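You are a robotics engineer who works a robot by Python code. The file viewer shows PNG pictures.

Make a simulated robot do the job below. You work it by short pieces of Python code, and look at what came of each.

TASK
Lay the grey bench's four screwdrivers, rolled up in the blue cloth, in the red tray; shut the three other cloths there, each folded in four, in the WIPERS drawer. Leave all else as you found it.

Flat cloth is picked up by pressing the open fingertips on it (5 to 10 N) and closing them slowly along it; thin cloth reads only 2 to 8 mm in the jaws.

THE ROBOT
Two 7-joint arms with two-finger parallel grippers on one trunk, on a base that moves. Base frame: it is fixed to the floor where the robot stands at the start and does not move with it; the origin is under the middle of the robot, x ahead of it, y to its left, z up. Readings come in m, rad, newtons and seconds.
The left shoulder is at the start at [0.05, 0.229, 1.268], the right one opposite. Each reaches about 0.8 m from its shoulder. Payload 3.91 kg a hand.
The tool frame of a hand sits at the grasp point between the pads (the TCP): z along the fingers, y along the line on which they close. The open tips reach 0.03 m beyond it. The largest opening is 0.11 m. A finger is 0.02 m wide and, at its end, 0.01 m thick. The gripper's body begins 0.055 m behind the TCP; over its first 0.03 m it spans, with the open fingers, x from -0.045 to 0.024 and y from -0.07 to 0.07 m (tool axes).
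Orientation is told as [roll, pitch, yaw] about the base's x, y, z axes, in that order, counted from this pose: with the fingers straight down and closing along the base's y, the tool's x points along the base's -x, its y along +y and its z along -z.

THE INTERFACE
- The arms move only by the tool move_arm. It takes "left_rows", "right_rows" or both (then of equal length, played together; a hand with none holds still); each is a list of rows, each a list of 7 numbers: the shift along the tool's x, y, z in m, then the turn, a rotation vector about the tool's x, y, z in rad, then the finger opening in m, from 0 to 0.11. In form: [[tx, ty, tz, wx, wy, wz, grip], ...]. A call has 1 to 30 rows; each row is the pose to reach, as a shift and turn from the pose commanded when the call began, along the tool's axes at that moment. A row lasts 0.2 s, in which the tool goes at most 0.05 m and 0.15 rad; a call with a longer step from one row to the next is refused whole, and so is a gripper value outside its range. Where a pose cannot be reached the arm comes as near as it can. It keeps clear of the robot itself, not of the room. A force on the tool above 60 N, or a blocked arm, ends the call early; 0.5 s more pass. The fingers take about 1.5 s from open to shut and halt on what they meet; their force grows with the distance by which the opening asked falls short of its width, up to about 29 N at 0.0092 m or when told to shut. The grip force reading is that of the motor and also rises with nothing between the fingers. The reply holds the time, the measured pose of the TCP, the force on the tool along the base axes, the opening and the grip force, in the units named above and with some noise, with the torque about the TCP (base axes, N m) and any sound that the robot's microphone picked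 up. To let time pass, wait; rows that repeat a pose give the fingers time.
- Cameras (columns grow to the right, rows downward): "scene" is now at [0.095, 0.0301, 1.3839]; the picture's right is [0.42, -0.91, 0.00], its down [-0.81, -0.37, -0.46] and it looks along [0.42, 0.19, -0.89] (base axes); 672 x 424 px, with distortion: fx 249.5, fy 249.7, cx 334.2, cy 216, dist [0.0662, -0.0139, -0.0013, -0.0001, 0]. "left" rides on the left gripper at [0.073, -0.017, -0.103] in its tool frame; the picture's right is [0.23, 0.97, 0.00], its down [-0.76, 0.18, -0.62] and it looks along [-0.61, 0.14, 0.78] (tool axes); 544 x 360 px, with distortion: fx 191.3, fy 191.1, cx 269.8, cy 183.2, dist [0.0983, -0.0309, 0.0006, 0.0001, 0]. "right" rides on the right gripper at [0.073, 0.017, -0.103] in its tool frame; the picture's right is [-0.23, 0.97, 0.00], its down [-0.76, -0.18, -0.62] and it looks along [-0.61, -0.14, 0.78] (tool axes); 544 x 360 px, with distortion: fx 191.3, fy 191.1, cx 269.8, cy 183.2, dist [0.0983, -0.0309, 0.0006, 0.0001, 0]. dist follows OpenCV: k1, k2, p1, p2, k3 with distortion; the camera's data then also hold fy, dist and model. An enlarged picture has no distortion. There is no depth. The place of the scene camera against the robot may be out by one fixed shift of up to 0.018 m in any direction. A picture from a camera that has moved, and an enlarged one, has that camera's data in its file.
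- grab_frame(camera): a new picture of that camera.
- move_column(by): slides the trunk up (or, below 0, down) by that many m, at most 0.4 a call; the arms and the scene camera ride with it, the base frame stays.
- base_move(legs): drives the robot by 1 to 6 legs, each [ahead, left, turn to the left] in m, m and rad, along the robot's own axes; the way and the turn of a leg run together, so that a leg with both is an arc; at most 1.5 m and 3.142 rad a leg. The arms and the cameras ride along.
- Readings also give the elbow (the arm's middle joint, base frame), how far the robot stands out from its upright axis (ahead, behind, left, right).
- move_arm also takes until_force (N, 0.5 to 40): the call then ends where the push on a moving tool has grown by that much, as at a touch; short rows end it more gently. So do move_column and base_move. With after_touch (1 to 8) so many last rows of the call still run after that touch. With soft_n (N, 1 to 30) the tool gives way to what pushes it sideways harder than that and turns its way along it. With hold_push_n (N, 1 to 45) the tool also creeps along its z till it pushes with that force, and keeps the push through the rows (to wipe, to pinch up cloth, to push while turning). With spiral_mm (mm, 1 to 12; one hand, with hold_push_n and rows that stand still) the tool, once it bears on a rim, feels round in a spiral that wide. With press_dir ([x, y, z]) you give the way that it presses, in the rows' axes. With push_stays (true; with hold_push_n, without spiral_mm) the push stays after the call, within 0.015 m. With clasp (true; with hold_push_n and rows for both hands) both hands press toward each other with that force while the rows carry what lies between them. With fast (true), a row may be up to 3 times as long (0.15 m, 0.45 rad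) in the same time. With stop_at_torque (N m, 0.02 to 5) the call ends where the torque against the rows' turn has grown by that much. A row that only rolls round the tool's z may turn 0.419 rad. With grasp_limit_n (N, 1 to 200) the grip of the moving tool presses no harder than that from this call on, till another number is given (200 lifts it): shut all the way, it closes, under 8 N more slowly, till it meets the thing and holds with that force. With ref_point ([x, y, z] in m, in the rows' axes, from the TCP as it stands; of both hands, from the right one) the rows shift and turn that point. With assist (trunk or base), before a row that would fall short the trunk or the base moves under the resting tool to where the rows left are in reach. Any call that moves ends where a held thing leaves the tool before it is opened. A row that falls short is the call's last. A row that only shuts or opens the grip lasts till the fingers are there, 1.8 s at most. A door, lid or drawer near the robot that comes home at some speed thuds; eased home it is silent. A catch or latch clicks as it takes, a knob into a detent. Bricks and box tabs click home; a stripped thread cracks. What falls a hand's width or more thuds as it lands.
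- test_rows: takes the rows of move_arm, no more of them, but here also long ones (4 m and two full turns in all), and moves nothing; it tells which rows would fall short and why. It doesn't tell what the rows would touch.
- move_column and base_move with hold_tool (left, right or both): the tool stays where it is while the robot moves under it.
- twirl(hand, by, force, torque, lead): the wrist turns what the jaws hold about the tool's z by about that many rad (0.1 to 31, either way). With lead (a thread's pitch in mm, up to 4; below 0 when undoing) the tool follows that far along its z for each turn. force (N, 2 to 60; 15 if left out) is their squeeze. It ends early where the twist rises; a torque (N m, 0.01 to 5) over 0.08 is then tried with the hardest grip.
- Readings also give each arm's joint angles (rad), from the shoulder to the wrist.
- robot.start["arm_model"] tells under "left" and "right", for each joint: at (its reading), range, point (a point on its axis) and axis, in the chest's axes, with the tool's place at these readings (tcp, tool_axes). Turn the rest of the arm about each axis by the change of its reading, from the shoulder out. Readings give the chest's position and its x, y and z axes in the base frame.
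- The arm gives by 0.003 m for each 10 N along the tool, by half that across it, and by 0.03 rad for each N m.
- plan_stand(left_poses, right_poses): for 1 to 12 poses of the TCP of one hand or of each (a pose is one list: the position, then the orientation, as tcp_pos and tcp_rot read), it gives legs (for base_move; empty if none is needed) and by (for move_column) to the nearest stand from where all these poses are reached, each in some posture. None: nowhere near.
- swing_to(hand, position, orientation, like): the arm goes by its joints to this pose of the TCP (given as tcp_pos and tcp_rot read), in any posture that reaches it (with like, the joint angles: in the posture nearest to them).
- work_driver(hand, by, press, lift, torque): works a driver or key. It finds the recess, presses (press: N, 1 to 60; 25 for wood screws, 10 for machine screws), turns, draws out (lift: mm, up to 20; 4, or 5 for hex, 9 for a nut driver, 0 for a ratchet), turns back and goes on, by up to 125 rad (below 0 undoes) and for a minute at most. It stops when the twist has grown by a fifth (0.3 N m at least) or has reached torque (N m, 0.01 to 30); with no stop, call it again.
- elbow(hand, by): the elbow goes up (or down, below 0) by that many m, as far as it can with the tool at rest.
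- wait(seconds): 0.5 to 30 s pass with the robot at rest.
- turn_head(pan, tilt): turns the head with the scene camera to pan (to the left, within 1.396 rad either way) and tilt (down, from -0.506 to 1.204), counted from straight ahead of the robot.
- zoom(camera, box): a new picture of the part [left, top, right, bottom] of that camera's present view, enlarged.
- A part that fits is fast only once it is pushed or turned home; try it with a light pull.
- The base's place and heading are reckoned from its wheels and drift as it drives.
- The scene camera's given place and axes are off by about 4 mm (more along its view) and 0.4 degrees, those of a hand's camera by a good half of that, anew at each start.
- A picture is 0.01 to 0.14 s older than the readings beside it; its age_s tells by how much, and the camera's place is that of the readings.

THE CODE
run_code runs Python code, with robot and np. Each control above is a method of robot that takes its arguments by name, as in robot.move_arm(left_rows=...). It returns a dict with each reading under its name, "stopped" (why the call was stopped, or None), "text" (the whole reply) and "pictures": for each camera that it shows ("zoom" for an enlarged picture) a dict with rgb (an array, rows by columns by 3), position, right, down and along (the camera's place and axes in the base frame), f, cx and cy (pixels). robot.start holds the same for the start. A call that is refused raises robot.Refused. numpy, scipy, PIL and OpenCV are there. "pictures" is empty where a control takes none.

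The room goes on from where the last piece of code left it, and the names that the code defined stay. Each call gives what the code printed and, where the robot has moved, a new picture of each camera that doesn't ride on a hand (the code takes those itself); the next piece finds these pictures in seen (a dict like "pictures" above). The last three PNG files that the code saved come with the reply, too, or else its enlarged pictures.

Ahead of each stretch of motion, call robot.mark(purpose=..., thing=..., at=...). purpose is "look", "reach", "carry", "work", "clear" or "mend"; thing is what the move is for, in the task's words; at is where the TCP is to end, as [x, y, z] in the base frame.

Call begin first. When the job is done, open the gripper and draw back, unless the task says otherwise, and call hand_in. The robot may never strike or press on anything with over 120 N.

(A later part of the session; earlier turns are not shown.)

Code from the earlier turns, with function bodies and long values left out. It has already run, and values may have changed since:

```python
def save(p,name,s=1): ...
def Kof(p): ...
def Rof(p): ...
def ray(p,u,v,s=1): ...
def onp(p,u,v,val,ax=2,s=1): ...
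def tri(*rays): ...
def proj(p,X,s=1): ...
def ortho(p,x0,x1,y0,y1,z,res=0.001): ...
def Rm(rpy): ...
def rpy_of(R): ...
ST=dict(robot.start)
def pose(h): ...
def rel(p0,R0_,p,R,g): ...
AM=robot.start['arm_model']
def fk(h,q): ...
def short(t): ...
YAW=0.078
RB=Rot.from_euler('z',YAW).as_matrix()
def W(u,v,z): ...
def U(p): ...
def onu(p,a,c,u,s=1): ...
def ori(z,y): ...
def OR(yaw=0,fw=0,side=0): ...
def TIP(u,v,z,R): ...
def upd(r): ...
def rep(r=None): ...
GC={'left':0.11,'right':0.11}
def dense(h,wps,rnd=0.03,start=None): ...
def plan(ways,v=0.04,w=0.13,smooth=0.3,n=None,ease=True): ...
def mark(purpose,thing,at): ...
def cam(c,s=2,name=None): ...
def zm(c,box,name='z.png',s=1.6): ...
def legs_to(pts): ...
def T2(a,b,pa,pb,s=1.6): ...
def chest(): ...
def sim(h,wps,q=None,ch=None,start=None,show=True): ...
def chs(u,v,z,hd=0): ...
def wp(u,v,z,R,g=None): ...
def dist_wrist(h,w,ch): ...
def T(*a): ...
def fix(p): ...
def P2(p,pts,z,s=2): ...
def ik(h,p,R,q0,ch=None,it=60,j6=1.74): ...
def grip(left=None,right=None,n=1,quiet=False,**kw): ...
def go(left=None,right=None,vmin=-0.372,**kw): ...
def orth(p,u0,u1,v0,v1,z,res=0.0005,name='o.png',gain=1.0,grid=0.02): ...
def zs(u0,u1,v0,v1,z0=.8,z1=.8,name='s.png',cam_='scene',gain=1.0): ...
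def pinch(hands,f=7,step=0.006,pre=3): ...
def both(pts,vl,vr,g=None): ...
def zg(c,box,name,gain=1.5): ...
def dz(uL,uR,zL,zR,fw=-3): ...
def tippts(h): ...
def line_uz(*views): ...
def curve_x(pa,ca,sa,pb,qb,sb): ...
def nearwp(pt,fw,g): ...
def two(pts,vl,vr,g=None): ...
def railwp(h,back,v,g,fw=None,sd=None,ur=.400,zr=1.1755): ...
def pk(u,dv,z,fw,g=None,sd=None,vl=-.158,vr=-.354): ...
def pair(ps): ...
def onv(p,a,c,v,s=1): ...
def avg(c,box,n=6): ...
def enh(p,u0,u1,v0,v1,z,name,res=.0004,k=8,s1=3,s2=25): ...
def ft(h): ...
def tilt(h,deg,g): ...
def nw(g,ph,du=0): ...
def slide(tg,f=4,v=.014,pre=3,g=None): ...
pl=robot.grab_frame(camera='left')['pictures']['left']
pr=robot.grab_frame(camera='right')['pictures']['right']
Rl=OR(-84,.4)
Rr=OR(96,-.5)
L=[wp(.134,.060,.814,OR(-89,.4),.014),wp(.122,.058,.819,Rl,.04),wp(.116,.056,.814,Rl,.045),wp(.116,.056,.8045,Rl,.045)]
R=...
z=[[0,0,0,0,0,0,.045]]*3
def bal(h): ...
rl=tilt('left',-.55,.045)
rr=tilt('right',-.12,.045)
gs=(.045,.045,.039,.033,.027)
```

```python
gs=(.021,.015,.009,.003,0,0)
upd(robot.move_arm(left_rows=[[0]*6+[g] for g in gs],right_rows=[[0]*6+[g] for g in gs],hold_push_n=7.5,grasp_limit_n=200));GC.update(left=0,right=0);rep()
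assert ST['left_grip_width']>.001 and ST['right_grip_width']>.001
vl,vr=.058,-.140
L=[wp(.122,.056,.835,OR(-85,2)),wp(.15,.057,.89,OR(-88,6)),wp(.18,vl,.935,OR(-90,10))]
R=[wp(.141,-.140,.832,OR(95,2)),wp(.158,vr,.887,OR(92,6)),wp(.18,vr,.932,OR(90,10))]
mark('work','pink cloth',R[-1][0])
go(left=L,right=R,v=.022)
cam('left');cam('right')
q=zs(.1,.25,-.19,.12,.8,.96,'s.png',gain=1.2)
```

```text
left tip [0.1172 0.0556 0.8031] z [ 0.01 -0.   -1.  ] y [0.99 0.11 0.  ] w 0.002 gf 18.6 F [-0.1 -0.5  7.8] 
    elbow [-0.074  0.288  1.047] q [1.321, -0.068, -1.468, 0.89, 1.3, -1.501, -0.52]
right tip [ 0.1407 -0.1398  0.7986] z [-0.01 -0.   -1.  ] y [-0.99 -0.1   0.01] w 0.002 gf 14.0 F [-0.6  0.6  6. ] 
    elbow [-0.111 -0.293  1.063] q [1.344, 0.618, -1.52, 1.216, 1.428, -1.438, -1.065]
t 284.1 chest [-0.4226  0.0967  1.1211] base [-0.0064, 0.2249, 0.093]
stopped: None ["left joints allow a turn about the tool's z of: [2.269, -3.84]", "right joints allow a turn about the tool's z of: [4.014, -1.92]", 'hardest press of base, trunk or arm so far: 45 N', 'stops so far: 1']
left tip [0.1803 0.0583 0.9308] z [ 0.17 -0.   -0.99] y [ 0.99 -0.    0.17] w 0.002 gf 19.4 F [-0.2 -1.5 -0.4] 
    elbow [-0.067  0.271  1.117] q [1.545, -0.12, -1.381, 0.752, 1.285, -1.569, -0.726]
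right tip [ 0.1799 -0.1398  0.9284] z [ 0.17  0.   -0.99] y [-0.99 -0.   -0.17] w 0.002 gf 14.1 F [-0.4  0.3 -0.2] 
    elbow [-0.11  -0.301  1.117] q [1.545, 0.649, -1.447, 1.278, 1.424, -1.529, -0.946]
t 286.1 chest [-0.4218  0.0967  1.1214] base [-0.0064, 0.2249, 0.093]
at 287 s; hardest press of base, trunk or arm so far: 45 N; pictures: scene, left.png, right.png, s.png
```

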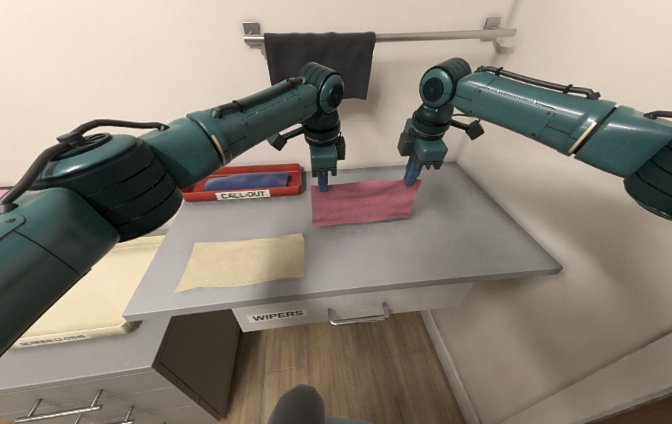

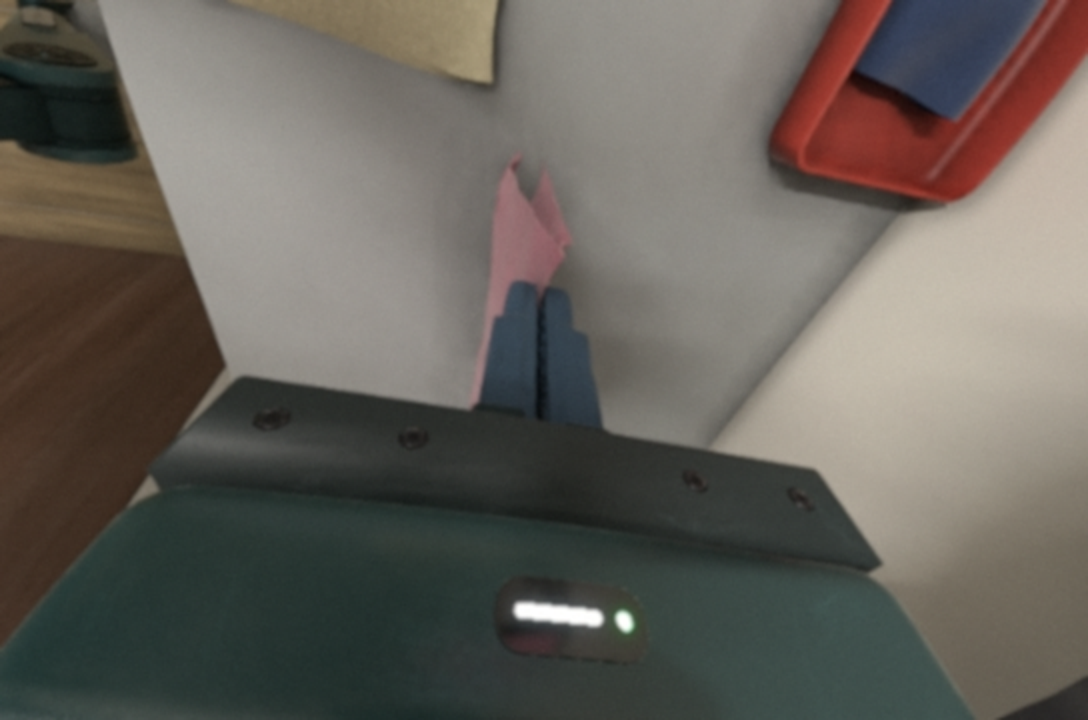

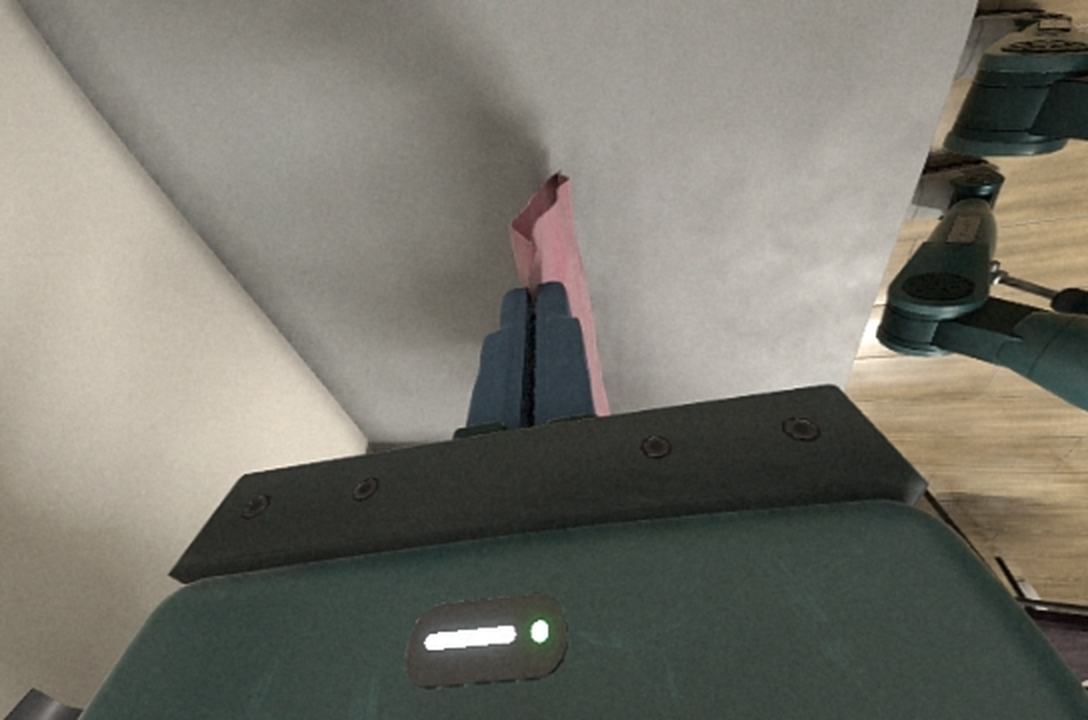

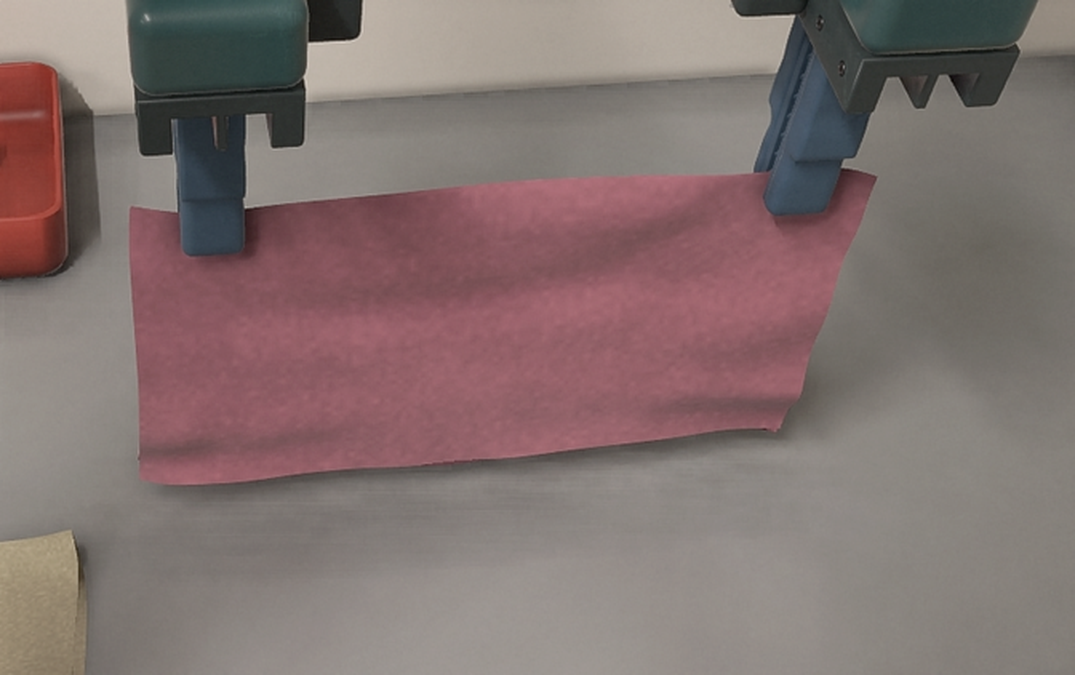

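```python
vl,vr=.060,-.139
pts=[(.160,.920,13),(.132,.899,17),(.090,.853,22),(.062,.822,25),(.050,.811,25)]
L=[wp(u,vl,z+.002,OR(-90,fw)) for u,z,fw in pts];R=[wp(u,vr,z-.001,OR(90,fw)) for u,z,fw in pts]
post=[(.040,.817,25,.022),(.026,.832,24,.035),(.03,.87,15,.035)]
L2=[wp(u,vl,z+.002,OR(-90,fw),g) for u,z,fw,g in post];R2=[wp(u,vr,z-.001,OR(90,fw),g) for u,z,fw,g in post]
q,vm=sim('right',R+R2)
```

```text
right err 0.0001 (max 0.0001) elbow [-0.126 -0.324  1.111] minv -0.324 q [ 1.52  0.74 -1.45  1.46  1.37 -1.48 -0.84]
right err 0.0001 (max 0.0001) elbow [-0.148 -0.348  1.101] minv -0.348 q [ 1.47  0.84 -1.47  1.68  1.28 -1.4  -0.72]
right err 0.0000 (max 0.0000) elbow [-0.179 -0.374  1.083] minv -0.374 q [ 1.36  0.96 -1.53  1.92  1.09 -1.28 -0.54]
right err 0.0001 (max 0.0001) elbow [-0.197 -0.385  1.071] minv -0.385 q [ 1.28  1.02 -1.57  2.04  0.92 -1.22 -0.43]
right err 0.0000 (max 0.0000) elbow [-0.202 -0.388  1.067] minv -0.388 q [ 1.26  1.04 -1.59  2.07  0.88 -1.2  -0.39]
right err 0.0000 (max 0.0000) elbow [-0.207 -0.391  1.07 ] minv -0.391 q [ 1.26  1.06 -1.59  2.12  0.88 -1.22 -0.38]
right err 0.0000 (max 0.0000) elbow [-0.213 -0.396  1.076] minv -0.396 q [ 1.29  1.09 -1.57  2.17  0.93 -1.27 -0.38]
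right err 0.0000 (max 0.0000) elbow [-0.196 -0.388  1.093] minv -0.396 q [ 1.4   1.04 -1.51  2.07  1.23 -1.41 -0.51]
at 287 s; hardest press of base, trunk or arm so far: 45 N; pictures: none, as the robot has not moved
```

```python
def lower(h,dz,q=None,pR=None,ch=None):
    q=np.array(ST[h+'_joint angles']) if q is None else np.array(q);p,R=pose(h) if pR is None else pR
    q,e,el=ik(h,p,R,q,ch);z0=el[2]
    for _ in range(400):
        pp,RR,pts,ax=fk(h,q);J=np.r_[np.cross(ax,pp-pts).T,ax.T];n=np.linalg.svd(J)[2][-1]
        e1=fk(h,q+.01*n)[2][3]-pts[3];n=n*np.sign(e1[2]*dz)
        q,e,el=ik(h,p,R,q+.01*n,ch)
        if abs(el[2]-z0)>=abs(dz):break
    return q,el
for dz in(-.06,-.09,-.12):
    q,el=lower('right',dz);print(dz,q.round(2),el.round(3))
    qq,vm=sim('right',R+R2,q=q,show=False);print('  minv %.3f'%vm,qq.round(2))
```

```text
-0.06 [ 1.3   0.58 -1.01  1.28  1.13 -1.74 -1.01] [-0.107 -0.285  1.06 ]
  minv -0.387 [ 0.97  0.96 -0.99  2.07  1.09 -1.64 -0.61]
-0.09 [ 1.3   0.58 -1.01  1.28  1.13 -1.74 -1.01] [-0.107 -0.285  1.06 ]
  minv -0.387 [ 0.97  0.96 -0.99  2.07  1.09 -1.64 -0.61]
-0.12 [ 1.3   0.58 -1.01  1.28  1.13 -1.74 -1.01] [-0.107 -0.285  1.06 ]
  minv -0.387 [ 0.97  0.96 -0.99  2.07  1.09 -1.64 -0.61]
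at 287 s; hardest press of base, trunk or arm so far: 45 N; pictures: none, as the robot has not moved
```

```python
def lay(du,fwm,sd):
    k=fwm/25
    pts=[(.165+du*.5,.921,13),(.132+du,.899,17*k),(.090+du,.853,22*k),(.062+du,.822,25*k),(.050+du,.811,25*k)]
    post=[(.041+du,.817,25*k,.022),(.028+du,.832,24*k,.035),(.035+du,.87,12*k,.035)]
    L=[wp(u,vl,z+.002,OR(-90,fw)) for u,z,fw in pts];R=[wp(u,vr,z-.001,OR(90,fw,sd*min(1,(i+1)/3))) for i,(u,z,fw) in enumerate(pts)]
    L2=[wp(u,vl,z+.002,OR(-90,fw),g) for u,z,fw,g in post];R2=[wp(u,vr,z-.001,OR(90,fw,sd*(1+i*.5)),g) for i,(u,z,fw,g) in enumerate(post)]
    return L,R,L2,R2
for a in[(.015,22,-6),(.02,22,-8),(.015,20,-8),(.01,22,-10)]:
    L,R,L2,R2=lay(*a);print(a,round(sim('right',R+R2,show=False)[1],4))
```

```text
(0.015, 22, -6) -0.3704
(0.02, 22, -8) -0.3639
(0.015, 20, -8) -0.3635
(0.01, 22, -10) -0.3623
at 287 s; hardest press of base, trunk or arm so far: 45 N; pictures: none, as the robot has not moved
```

```python
L,R,L2,R2=lay(.013,23,-8)
mark('work','pink cloth',R[-1][0])
go(left=L,right=R,v=[.016,.02,.022,.018,.012],smooth=.25,quiet=True)
mark('clear','pink cloth',R2[-1][0])
go(left=L2,right=R2,v=[.004,.009,.02],smooth=.25)
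cam('left');cam('right')
q=zs(-.02,.25,-.19,.14,.8,.83,'s.png',gain=1.2)
```

```text
stopped: None ["left joints allow a turn about the tool's z of: [2.793, -3.491]", "right joints allow a turn about the tool's z of: [3.491, -2.618]", 'hardest press of base, trunk or arm so far: 45 N', 'stops so far: 1']
left tip [0.0475 0.0598 0.8725] z [ 0.19  0.   -0.98] y [0.98 0.   0.19] w 0.0333 gf 0.0 F [ 0.1 -1.  -0.3] 
    elbow [-0.068  0.35   1.073] q [1.405, 0.136, -1.48, 1.55, 1.213, -1.6, -0.185]
right tip [ 0.047  -0.1386  0.8698] z [ 0.18 -0.27 -0.94] y [-0.98  0.   -0.19] w 0.0362 gf 0.0 F [-0.1  0.  -0.2] 
    elbow [-0.14  -0.339  1.095] q [1.456, 0.803, -1.571, 1.916, 1.18, -1.691, -0.428]
t 292.1 chest [-0.4215  0.0963  1.1216] base [-0.0064, 0.2249, 0.093]
at 292 s; hardest press of base, trunk or arm so far: 45 N; pictures: scene, left.png, right.png, s.png
```

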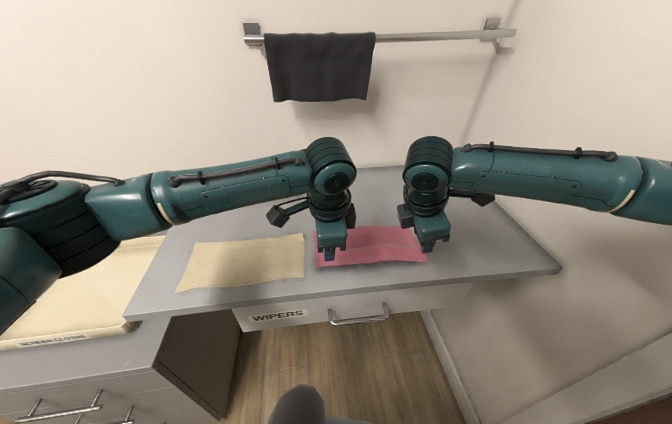

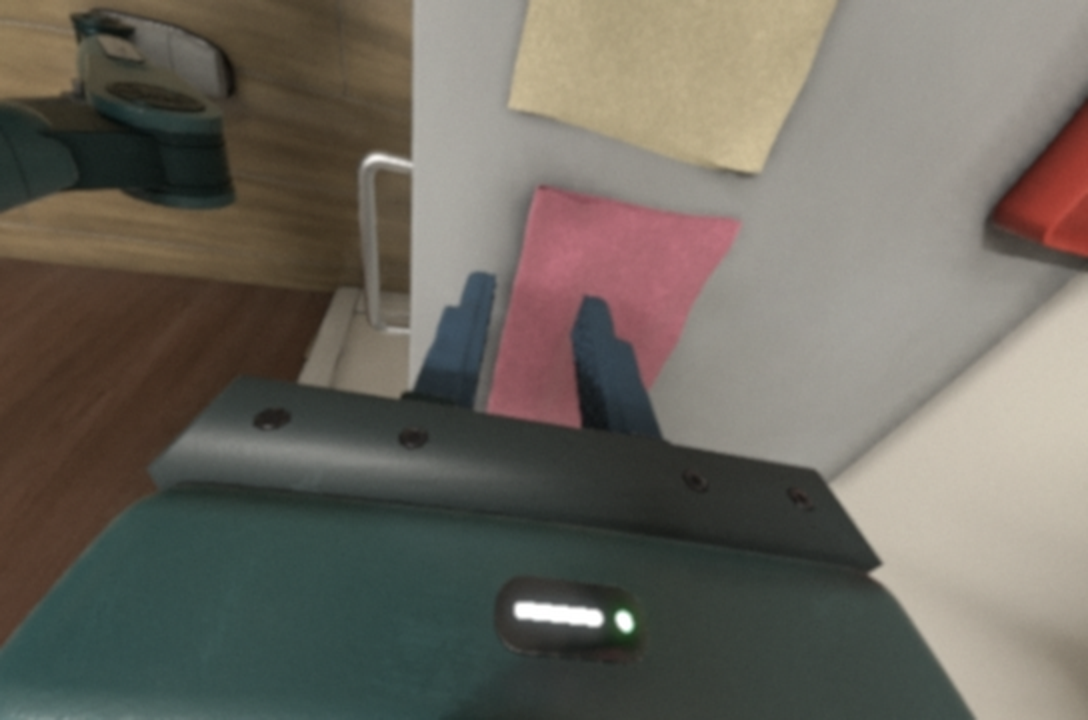

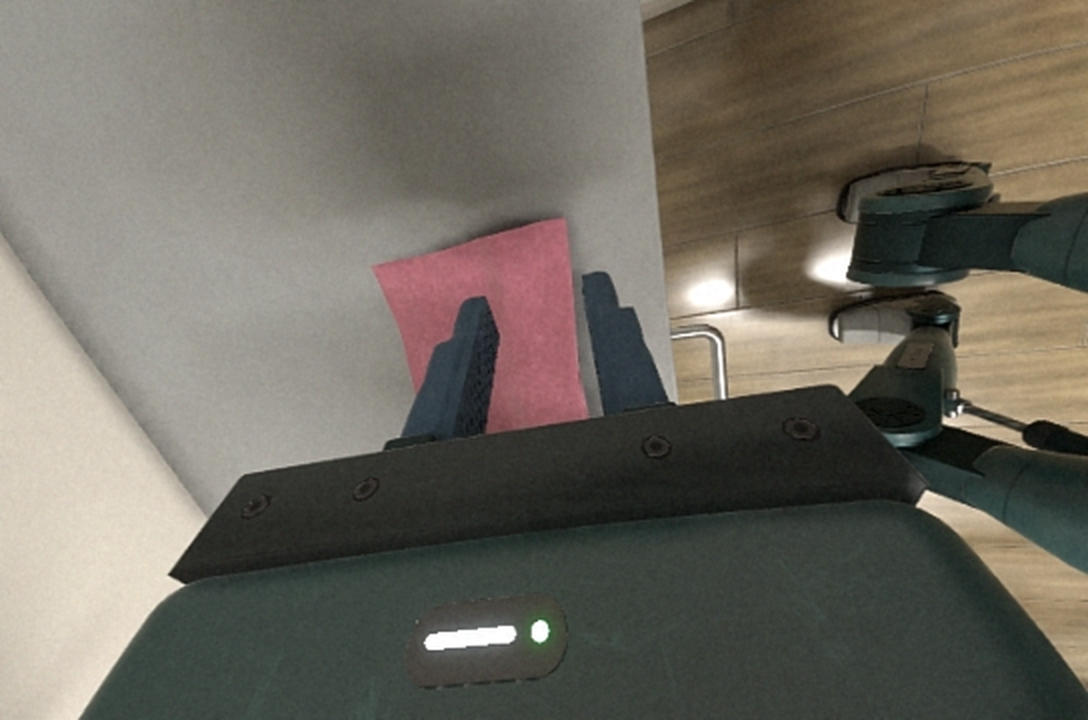

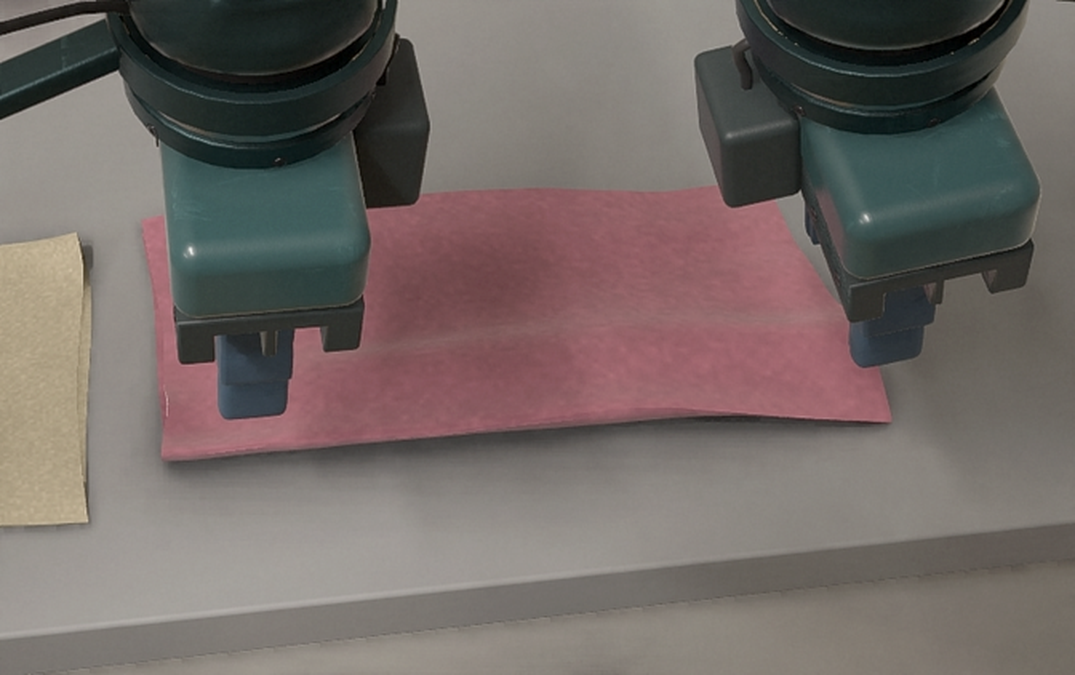

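```python
pl=robot.grab_frame(camera='left')['pictures']['left'];pr=robot.grab_frame(camera='right')['pictures']['right']
print('pink L',P2(pl,[(540,185),(740,220),(487,410),(652,388)],.803))
print('pink R',P2(pr,[(565,219),(373,266),(586,415),(414,392)],.80))
print('yellow',P2(pl,[(508,107),(760,173)],.803))
h1=zg('left',[160,60,230,180],'h1.png',1.2);h2=zg('right',[310,140,390,210],'h2.png',1.2)
h3=zs(-.07,.02,-.10,.10,.66,.80,'h3.png',gain=1.2)
```

```text
pink L [[ 0.0551  0.0862  0.803 ]
 [ 0.1727  0.0874  0.803 ]
 [ 0.0519 -0.0714  0.803 ]
 [ 0.1778 -0.0424  0.803 ]]
pink R [[ 0.0464 -0.1642  0.8   ]
 [ 0.17   -0.162   0.8   ]
 [ 0.0565 -0.0452  0.8   ]
 [ 0.1768 -0.0738  0.8   ]]
yellow [[0.0347 0.1127 0.803 ]
 [0.1688 0.1108 0.803 ]]
at 292 s; hardest press of base, trunk or arm so far: 45 N; pictures: h1.png, h2.png, h3.png
```

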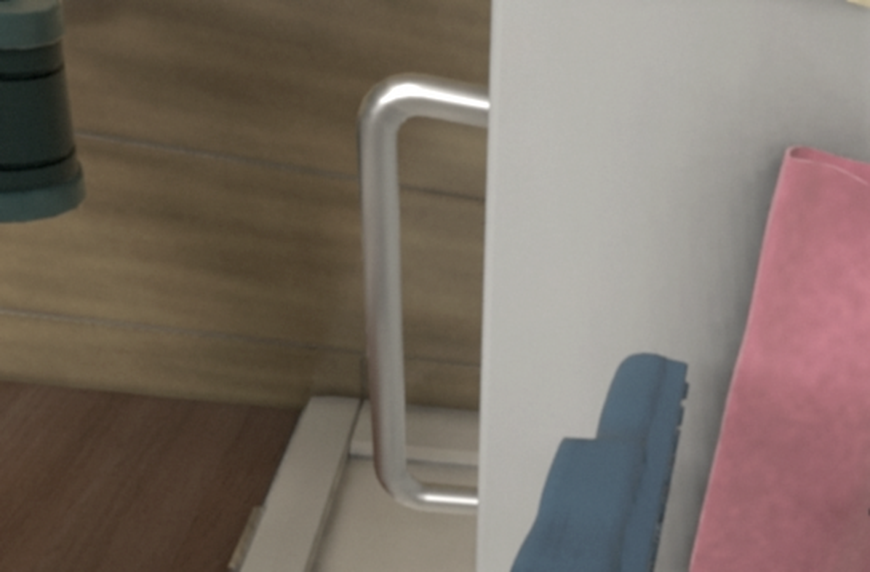

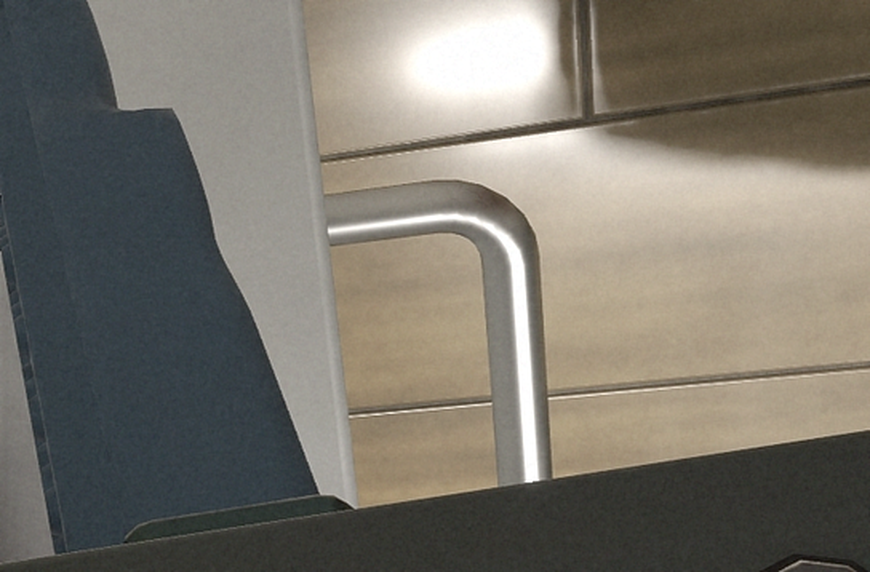

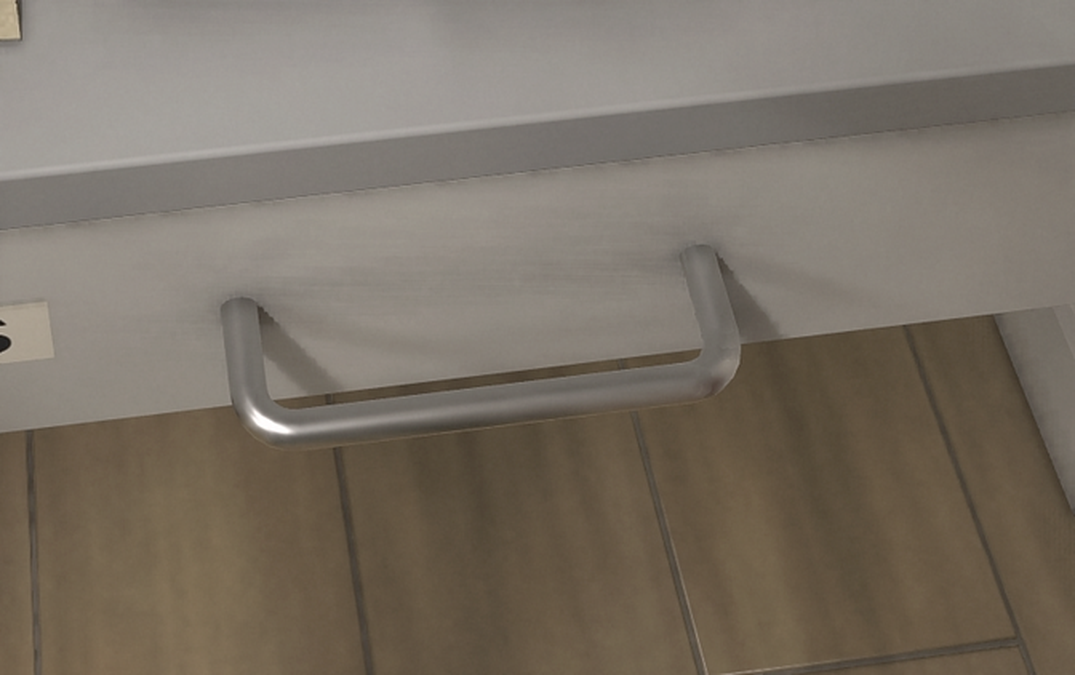

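```python
print('left corner',T((h1,382,98,1.6),(h3,255,430,1.6)))
print('right corner L/S',T((h1,393,494,1.6),(h3,728,380,1.6)))
print('right corner R/S',T((h2,505,202,1.6),(h3,728,380,1.6)))
print('right corner R/L',T((h2,505,202,1.6),(h1,393,494,1.6)))
for z in(.712,.717,.722):
    print(z,P2(h1,[(379,130),(382,300),(388,450),(489,106),(478,499)],z,1.6).round(4).tolist())
print(P2(h1,[(491,20),(478,550)],.802,1.6))
print(AM['left']['range'])
```

```text
left corner (array([-0.0335,  0.0607,  0.7166]), [0.003, 0.003])
right corner L/S (array([-0.0341, -0.0639,  0.7171]), [0.0022, 0.0022])
right corner R/S (array([-0.0335, -0.0619,  0.7145]), [0.0013, 0.0013])
right corner R/L (array([-0.0322, -0.0634,  0.7211]), [0.0004, 0.0004])
0.712 [[-0.0342, 0.0484, 0.712], [-0.035, 0.0003, 0.712], [-0.0349, -0.0522, 0.712], [-0.0065, 0.0597, 0.712], [-0.0061, -0.0691, 0.712]]
0.717 [[-0.0335, 0.0499, 0.717], [-0.0343, 0.0026, 0.717], [-0.0342, -0.049, 0.717], [-0.0063, 0.0609, 0.717], [-0.0059, -0.0656, 0.717]]
0.722 [[-0.0328, 0.0513, 0.722], [-0.0336, 0.0049, 0.722], [-0.0335, -0.0458, 0.722], [-0.0061, 0.0622, 0.722], [-0.0057, -0.0621, 0.722]]
[[-0.0031  0.0967  0.802 ]
 [-0.0023 -0.0215  0.802 ]]
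[[-1.15192, 2.96706], [-0.40143, 2.56563], [-2.56563, 2.56563], [0.03491, 2.51327], [-2.86234, 2.86234], [-2.00713, 2.00713], [-3.00197, 3.00197]]
at 292 s; hardest press of base, trunk or arm so far: 45 N; pictures: none, as the robot has not moved
```

```python
def hw(back,g,pull=0,fw=42,v=.02,sd=0):
    d=np.array([np.sin(np.radians(fw)),0,-np.cos(np.radians(fw))]);t=np.array([-.034-pull,v,.717])-back*d
    return wp(*t,OR(-90,fw,sd),g)
A=[wp(-.035,.04,.85,OR(-90,26),.028),hw(.05,.026),hw(.02,.026)]
for fw in(35,42,50):
    print(fw);sim('left',[wp(-.035,.04,.85,OR(-90,26),.028),hw(.05,.026,fw=fw),hw(-.012,.026,fw=fw),hw(-.012,0,.10,fw=fw),hw(-.012,0,.13,fw=fw)])
    rows=plan({'left':[wp(-.035,.04,.85,OR(-90,26),.028),hw(.05,.026,fw=fw),hw(-.012,.026,fw=fw),hw(-.012,0,.13,fw=fw)]})
    print(len(rows['left_rows']),robot.test_rows(**rows)['text'][:500])
```

```text
35
left err 0.0000 (max 0.0000) elbow [-0.07   0.334  1.056] minv 0.334 q [ 1.36  0.08 -1.64  1.93  0.91 -1.68  0.25]
left err 0.0000 (max 0.0000) elbow [-0.087  0.295  1.005] minv 0.295 q [ 1.2  -0.05 -1.92  1.84  0.57 -1.64  0.45]
left err 0.0001 (max 0.0001) elbow [-0.094  0.297  0.989] minv 0.295 q [ 1.15 -0.04 -1.97  1.65  0.51 -1.46  0.4 ]
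left err 0.0000 (max 0.0000) elbow [-0.112  0.275  0.962] minv 0.275 q [ 1.05 -0.11 -2.05  1.83  0.44 -1.7   0.59]
left err 0.0002 (max 0.0002) elbow [-0.114  0.256  0.966] minv 0.256 q [ 1.06 -0.18 -2.12  1.87  0.48 -1.74  0.69]
11 every row is in reach
42
left err 0.0000 (max 0.0000) elbow [-0.07   0.334  1.056] minv 0.334 q [ 1.36  0.08 -1.64  1.93  0.91 -1.68  0.25]
left err 0.0000 (max 0.0000) elbow [-0.091  0.282  1.   ] minv 0.282 q [ 1.19 -0.09 -2.    1.85  0.45 -1.7   0.54]
left err 0.0001 (max 0.0001) elbow [-0.095  0.286  0.988] minv 0.282 q [ 1.15 -0.08 -2.05  1.65  0.4  -1.52  0.5 ]
left err 0.0000 (max 0.0000) elbow [-0.11   0.25   0.975] minv 0.250 q [ 1.1  -0.2  -2.17  1.81  0.42 -1.74  0.72]
left err 0.0001 (max 0.0002) elbow [-0.111  0.213  0.999] minv 0.213 q [ 1.18 -0.33 -2.28  1.84  0.55 -1.74  0.9 ]
12 left hand would fall short: row 12 (row 12: the arm would meet the robot's body; short by 0.021 m and 0.0 rad; no clear posture reaches the last pose from here; it does with the base -0.071 m ahead and 0.071 to the left; it does with the tool turned by [-0.017, 0.262, 0.0] rad about the base axes; with assist the robot looks for a place from which the rows are in reach)
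50
left err 0.0000 (max 0.0000) elbow [-0.07   0.334  1.056] minv 0.334 q [ 1.36  0.08 -1.64  1.93  0.91 -1.68  0.25]
left err 0.0000 (max 0.0000) elbow [-0.091  0.247  1.018] minv 0.247 q [ 1.26 -0.21 -2.18  1.82  0.43 -1.74  0.74]
left err 0.0001 (max 0.0001) elbow [-0.092  0.255  1.009] minv 0.247 q [ 1.23 -0.19 -2.23  1.64  0.39 -1.55  0.7 ]
left err 0.0000 (max 0.0002) elbow [-0.112  0.195  1.015] minv 0.195 q [ 1.23 -0.4  -2.38  1.77  0.53 -1.74  0.98]
left err 0.0173 (max 0.0173) elbow [-0.115  0.194  1.01 ] minv 0.194 q [ 1.21 -0.4  -2.39  1.81  0.53 -1.74  1.01]
12 left hand would fall short: row 11, 12 (row 11: the arm would meet the robot's body; short by 0.009 m and 0.0 rad; no clear posture reaches the last pose from here; it does with the base -0.071 m ahead and 0.071 to the left; it does with the tool turned by [-0.035, 0.524, 0.0] rad about the base axes; with assist the robot looks for a place from which the rows are in reach)
at 292 s; hardest press of base, trunk or arm so far: 45 N; pictures: scene
```

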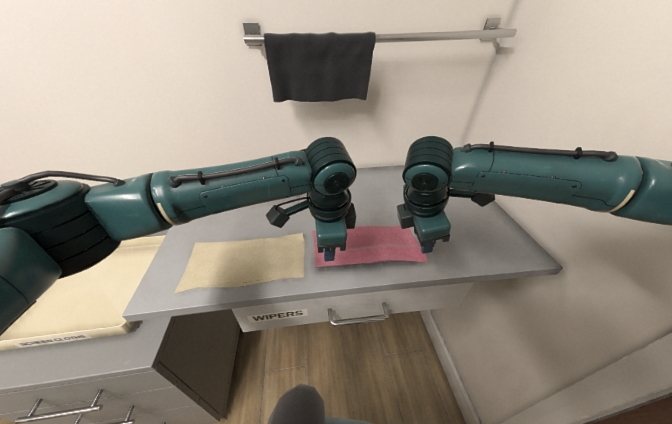

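```python
A=[wp(-.035,.04,.85,OR(-90,24),.028),hw(.055,.026,fw=35),hw(.018,.026,fw=35)]
mark('reach','WIPERS drawer handle',hw(-.012,0,fw=35)[0])
go(left=A,v=[.035,.035,.02])
pl=cam('left');h3=zs(-.10,.02,-.10,.14,.66,.84,'h3.png',gain=1.2)
```

```text
stopped: None ["left joints allow a turn about the tool's z of: [3.84, -3.316]", 'hardest press of base, trunk or arm so far: 45 N', 'stops so far: 1']
left tip [-0.0445  0.0206  0.7318] z [ 0.58 -0.   -0.82] y [ 0.82 -0.    0.58] w 0.0274 gf 0.0 F [-0.3 -1.1 -0.2] 
    elbow [-0.09   0.298  0.997] q [1.183, -0.038, -1.948, 1.752, 0.538, -1.552, 0.426]
right tip [ 0.047  -0.1387  0.8696] z [ 0.18 -0.27 -0.94] y [-0.98  0.   -0.19] w 0.0362 gf 0.1 F [-0.2  0.1  0. ] 
    elbow [-0.14  -0.34   1.094] q [1.457, 0.805, -1.571, 1.918, 1.18, -1.693, -0.428]
t 294.4 chest [-0.4217  0.0969  1.1202] base [-0.0064, 0.2249, 0.093]
at 294 s; hardest press of base, trunk or arm so far: 45 N; pictures: scene, left.png, h3.png
```

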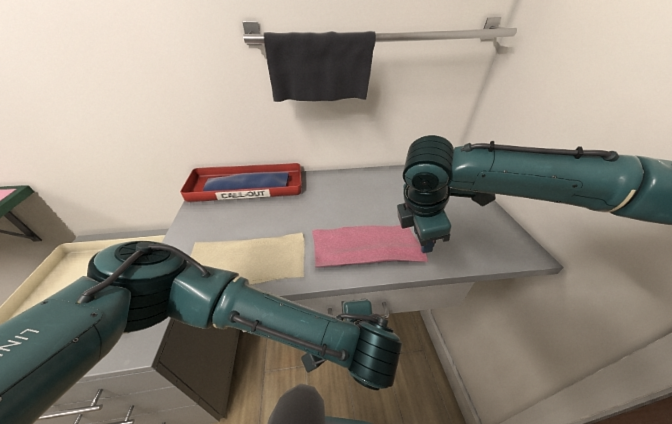

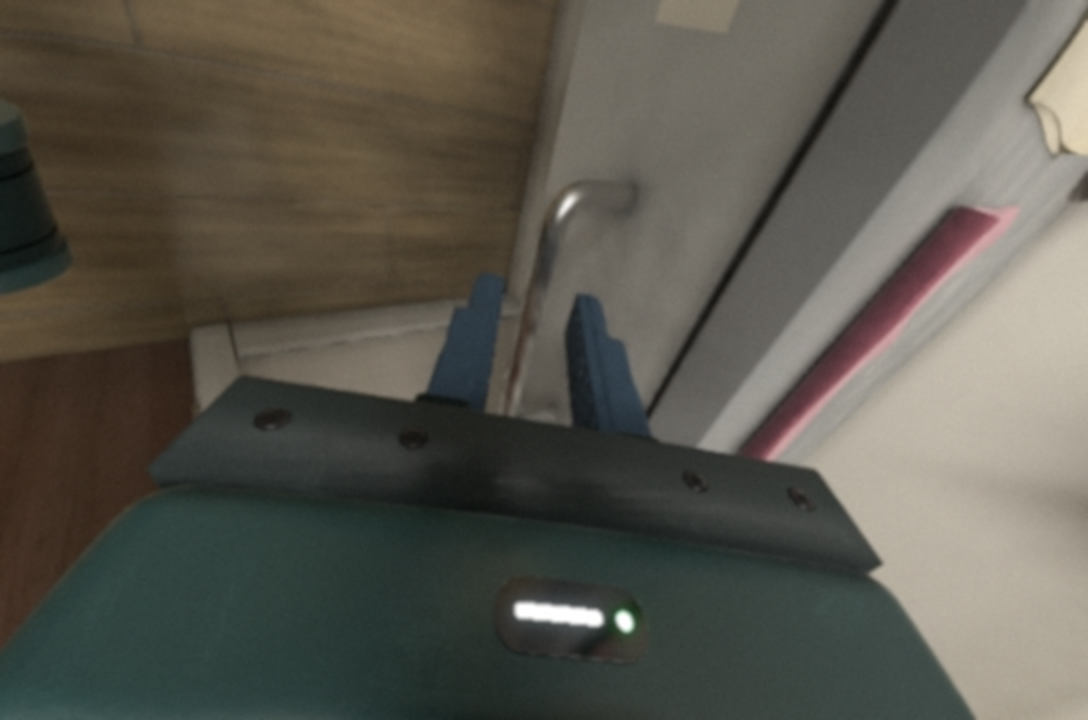

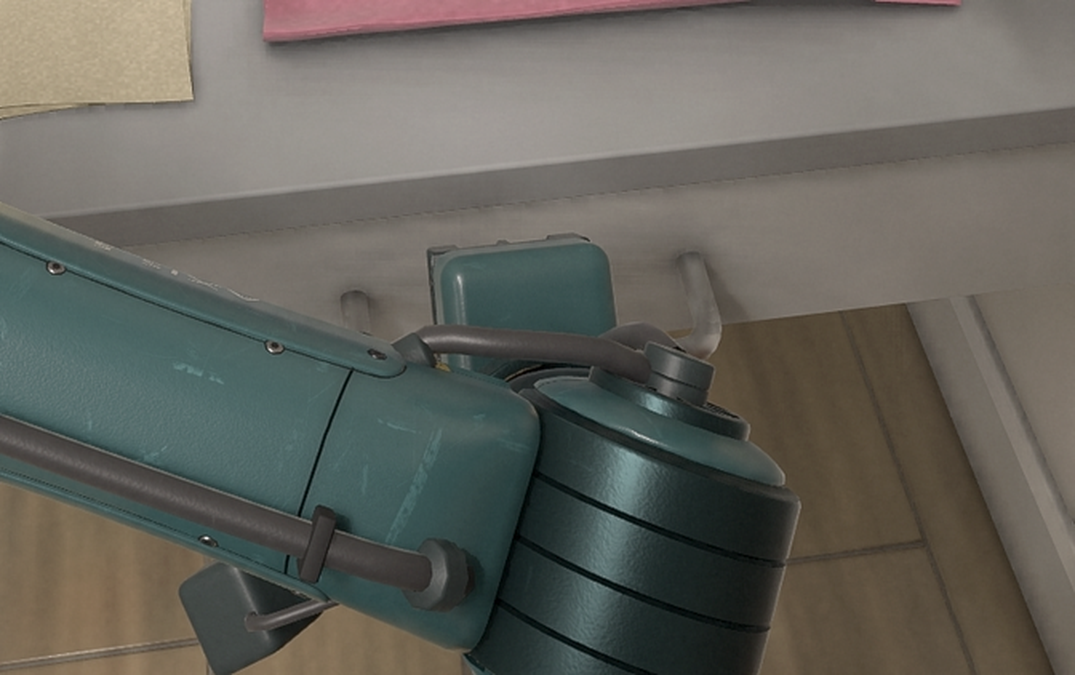

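```python
pl=robot.grab_frame(camera='left')['pictures']['left']
print(proj(pl,[W(-.034,v,.717) for v in(.061,.04,.02,0,-.03)])*2)
print(proj(pl,[W(-.003,.061,.717)])*2)
print(T((pl,556,196,2),(h1,382,98,1.6)))
print([onv(pl,*x,.061,2).round(4) for x in[(556,196),(632,197)]])
```

```text
[[564.0193 183.98  ]
 [549.8253 240.9081]
 [538.5387 285.9919]
 [528.8736 324.4377]
 [516.6324 372.8949]]
[[622.3668 187.414 ]]
(array([-0.0331,  0.0562,  0.7128]), [0.0005, 0.0005])
[array([-0.0472,  0.061 ,  0.7293]), array([-0.0082,  0.061 ,  0.7273])]
at 294 s; hardest press of base, trunk or arm so far: 45 N; pictures: none, as the robot has not moved
```

```python
go(left=[hw(-.012,.026,fw=35)],v=.012,quiet=True)
grip(left=0,n=1)
mark('work','WIPERS drawer',hw(-.012,0,.13,fw=35)[0])
r=go(left=[hw(-.012,0,.02,fw=35)],v=.006,until_force=22)
print(r['text'][-400:])
```

```text
stopped: None ['left_mean force: [0.96, -1.07, 0.95]', 'right_mean force: [-0.2, 0.15, -0.07]', "left joints allow a turn about the tool's z of: [3.84, -3.491]", 'hardest press of base, trunk or arm so far: 45 N', 'stops so far: 1']
left tip [-0.0259  0.0201  0.7083] z [ 0.57 -0.   -0.82] y [0.82 0.01 0.57] w 0.0097 gf 29.3 F [ 2.  -1.5  2.2] 
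    elbow [-0.094  0.298  0.988] q [1.152, -0.037, -1.963, 1.653, 0.511, -1.468, 0.401]
right tip [ 0.047  -0.1387  0.8695] z [ 0.18 -0.27 -0.94] y [-0.98  0.   -0.19] w 0.0362 gf 0.1 F [-0.3  0.1  0. ] 
    elbow [-0.14  -0.34   1.094] q [1.457, 0.805, -1.571, 1.918, 1.18, -1.693, -0.428]
t 296.2 chest [-0.4217  0.097   1.1202] base [-0.0064, 0.2249, 0.093]
stopped: None ["left joints allow a turn about the tool's z of: [3.84, -3.316]", 'hardest press of base, trunk or arm so far: 45 N', 'stops so far: 1']
left tip [-0.0464  0.0198  0.7081] z [ 0.57  0.   -0.82] y [0.82 0.01 0.57] w 0.0097 gf 29.0 F [ 2.8 -0.2  3.5] 
    elbow [-0.095  0.293  0.986] q [1.141, -0.052, -1.988, 1.695, 0.499, -1.511, 0.45]
right tip [ 0.047  -0.1385  0.8696] z [ 0.18 -0.27 -0.94] y [-0.98  0.   -0.19] w 0.0362 gf 0.0 F [-0.2  0.2 -0.1] 
    elbow [-0.14  -0.34   1.095] q [1.454, 0.803, -1.571, 1.918, 1.178, -1.691, -0.428]
t 297.6 chest [-0.4218  0.0966  1.1213] base [-0.0064, 0.2249, 0.093]
w a turn about the tool's z of: [3.84, -3.316]
trunk travel left (down, up): [-0.341, 0.162]
robot x, y, heading: [-0.0064, 0.2249, 0.093]
stands out: [0.51, 0.3, 0.3, 0.5]
chest position: [-0.007, 0.2284, 1.1213]
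chest axes: [[0.9964, 0.0852, 0.0001], [-0.0852, 0.9964, -0.0002], [-0.0001, 0.0002, 1.0]]
head pan, tilt: [-0.12, 0.723]
hardest press of base, trunk or arm so far: 45 N
stops so far: 1
at 298 s; hardest press of base, trunk or arm so far: 45 N; pictures: scene
```

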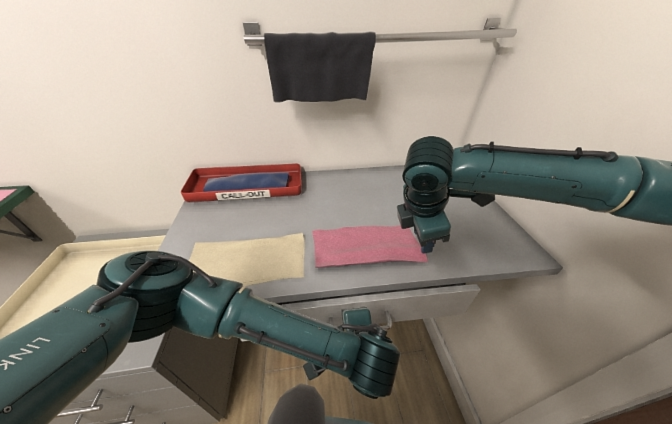

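```python
mark('work','WIPERS drawer',hw(-.012,0,.20,fw=35)[0])
x,y,th=ST['robot x, y, heading'];c=U(np.array([x,y,0]));print(c)
d=YAW-th
upd(robot.base_move(legs=[[-.07*np.cos(d),-.07*np.sin(d),0]]));rep()
p,R=pose('left');t=U(p+R[:,2]*.03);rest=t[0]-(-.0265-.20)
r=go(left=[(p+RB@np.array([-rest,0,0]),R,0)],v=.014)
pl=cam('left');q=zs(-.25,.02,-.28,.28,.68,.8,'s.png',gain=1.3)
```

```text
[-0.4214  0.093   0.    ]
left tip [-0.12    0.0193  0.7083] z [ 0.57 -0.   -0.82] y [0.82 0.01 0.57] w 0.0097 gf 28.9 F [-2.9 -2.7  3. ] 
    elbow [-0.167  0.294  0.985] q [1.14, -0.054, -1.986, 1.698, 0.503, -1.513, 0.452]
right tip [-0.0222 -0.138   0.8695] z [ 0.18 -0.27 -0.94] y [-0.98  0.   -0.19] w 0.0362 gf 0.0 F [ 0.   0.2 -0.1] 
    elbow [-0.21  -0.339  1.095] q [1.454, 0.803, -1.571, 1.915, 1.176, -1.689, -0.429]
t 298.8 chest [-0.4918  0.0969  1.1215] base [-0.0773, 0.2217, 0.082]
stopped: None ["left joints allow a turn about the tool's z of: [4.014, -0.698]", 'hardest press of base, trunk or arm so far: 45 N', 'stops so far: 1']
left tip [-0.226   0.0181  0.7084] z [ 0.57 -0.   -0.82] y [0.82 0.02 0.57] w 0.0097 gf 29.0 F [ 2.2 -4.8 -1.1] 
    elbow [-0.191  0.264  0.952] q [1.012, -0.15, -2.072, 1.862, 0.426, -1.761, 0.648]
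right tip [-0.0222 -0.1381  0.8691] z [ 0.18 -0.27 -0.94] y [-0.98  0.   -0.19] w 0.0362 gf 0.0 F [-0.2  0.  -0.2] 
    elbow [-0.21  -0.339  1.095] q [1.454, 0.803, -1.571, 1.915, 1.176, -1.689, -0.429]
t 301.0 chest [-0.4916  0.0967  1.1216] base [-0.0776, 0.2217, 0.082]
at 301 s; hardest press of base, trunk or arm so far: 45 N; pictures: scene, left.png, s.png
```

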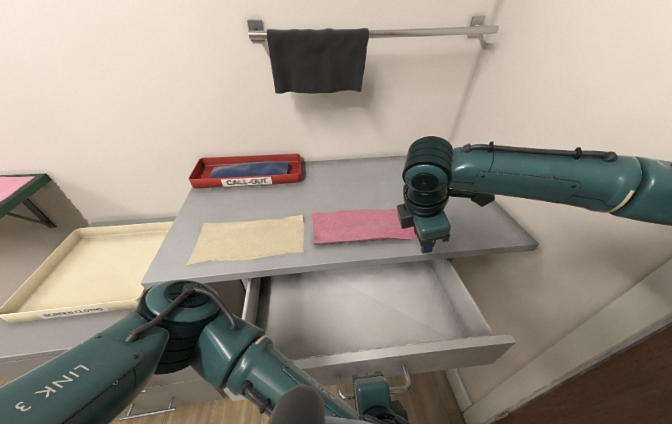

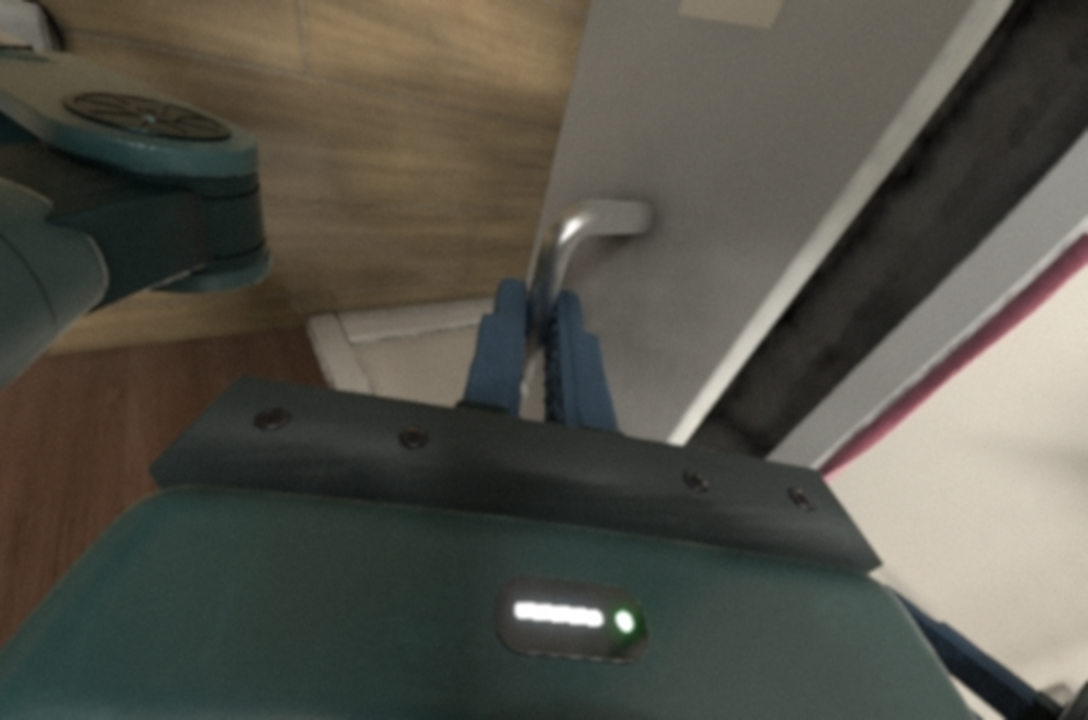

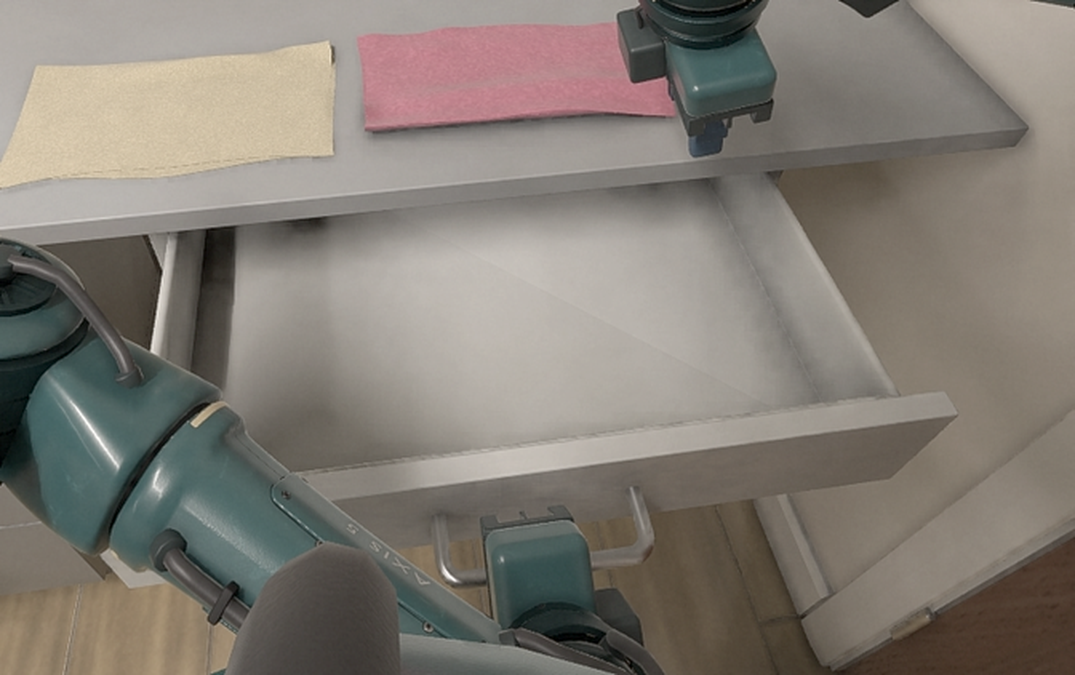

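```python
print('front top R',P2(q,[(945,393),(957,412)],.775,1.6))
for z in(.755,.765):print(z,'side tops',P2(q,[(765,175),(895,393),(178,233),(165,350),(165,235)],z,1.6).round(3).tolist())
for z in(.675,.685):print(z,'floor lines',P2(q,[(712,180),(818,400),(205,232),(193,370),(235,230),(305,222)],z,1.6).round(3).tolist())
q2=zs(-.03,.12,.05,.27,.68,.78,'s.png',gain=2)
```

```text
front top R [[-0.1846 -0.2636  0.775 ]
 [-0.1965 -0.2637  0.775 ]]
0.755 side tops [[0.011, -0.241, 0.755], [-0.174, -0.245, 0.755], [0.007, 0.242, 0.755], [-0.089, 0.239, 0.755], [0.006, 0.252, 0.755]]
0.765 side tops [[0.003, -0.234, 0.765], [-0.177, -0.239, 0.765], [-0.0, 0.239, 0.765], [-0.095, 0.236, 0.765], [-0.001, 0.249, 0.765]]
0.675 floor lines [[0.07, -0.239, 0.675], [-0.142, -0.237, 0.675], [0.064, 0.243, 0.675], [-0.065, 0.239, 0.675], [0.063, 0.216, 0.675], [0.065, 0.152, 0.675]]
0.685 floor lines [[0.062, -0.233, 0.685], [-0.146, -0.231, 0.685], [0.057, 0.24, 0.685], [-0.07, 0.236, 0.685], [0.056, 0.214, 0.685], [0.057, 0.151, 0.685]]
at 301 s; hardest press of base, trunk or arm so far: 45 N; pictures: s.png
```

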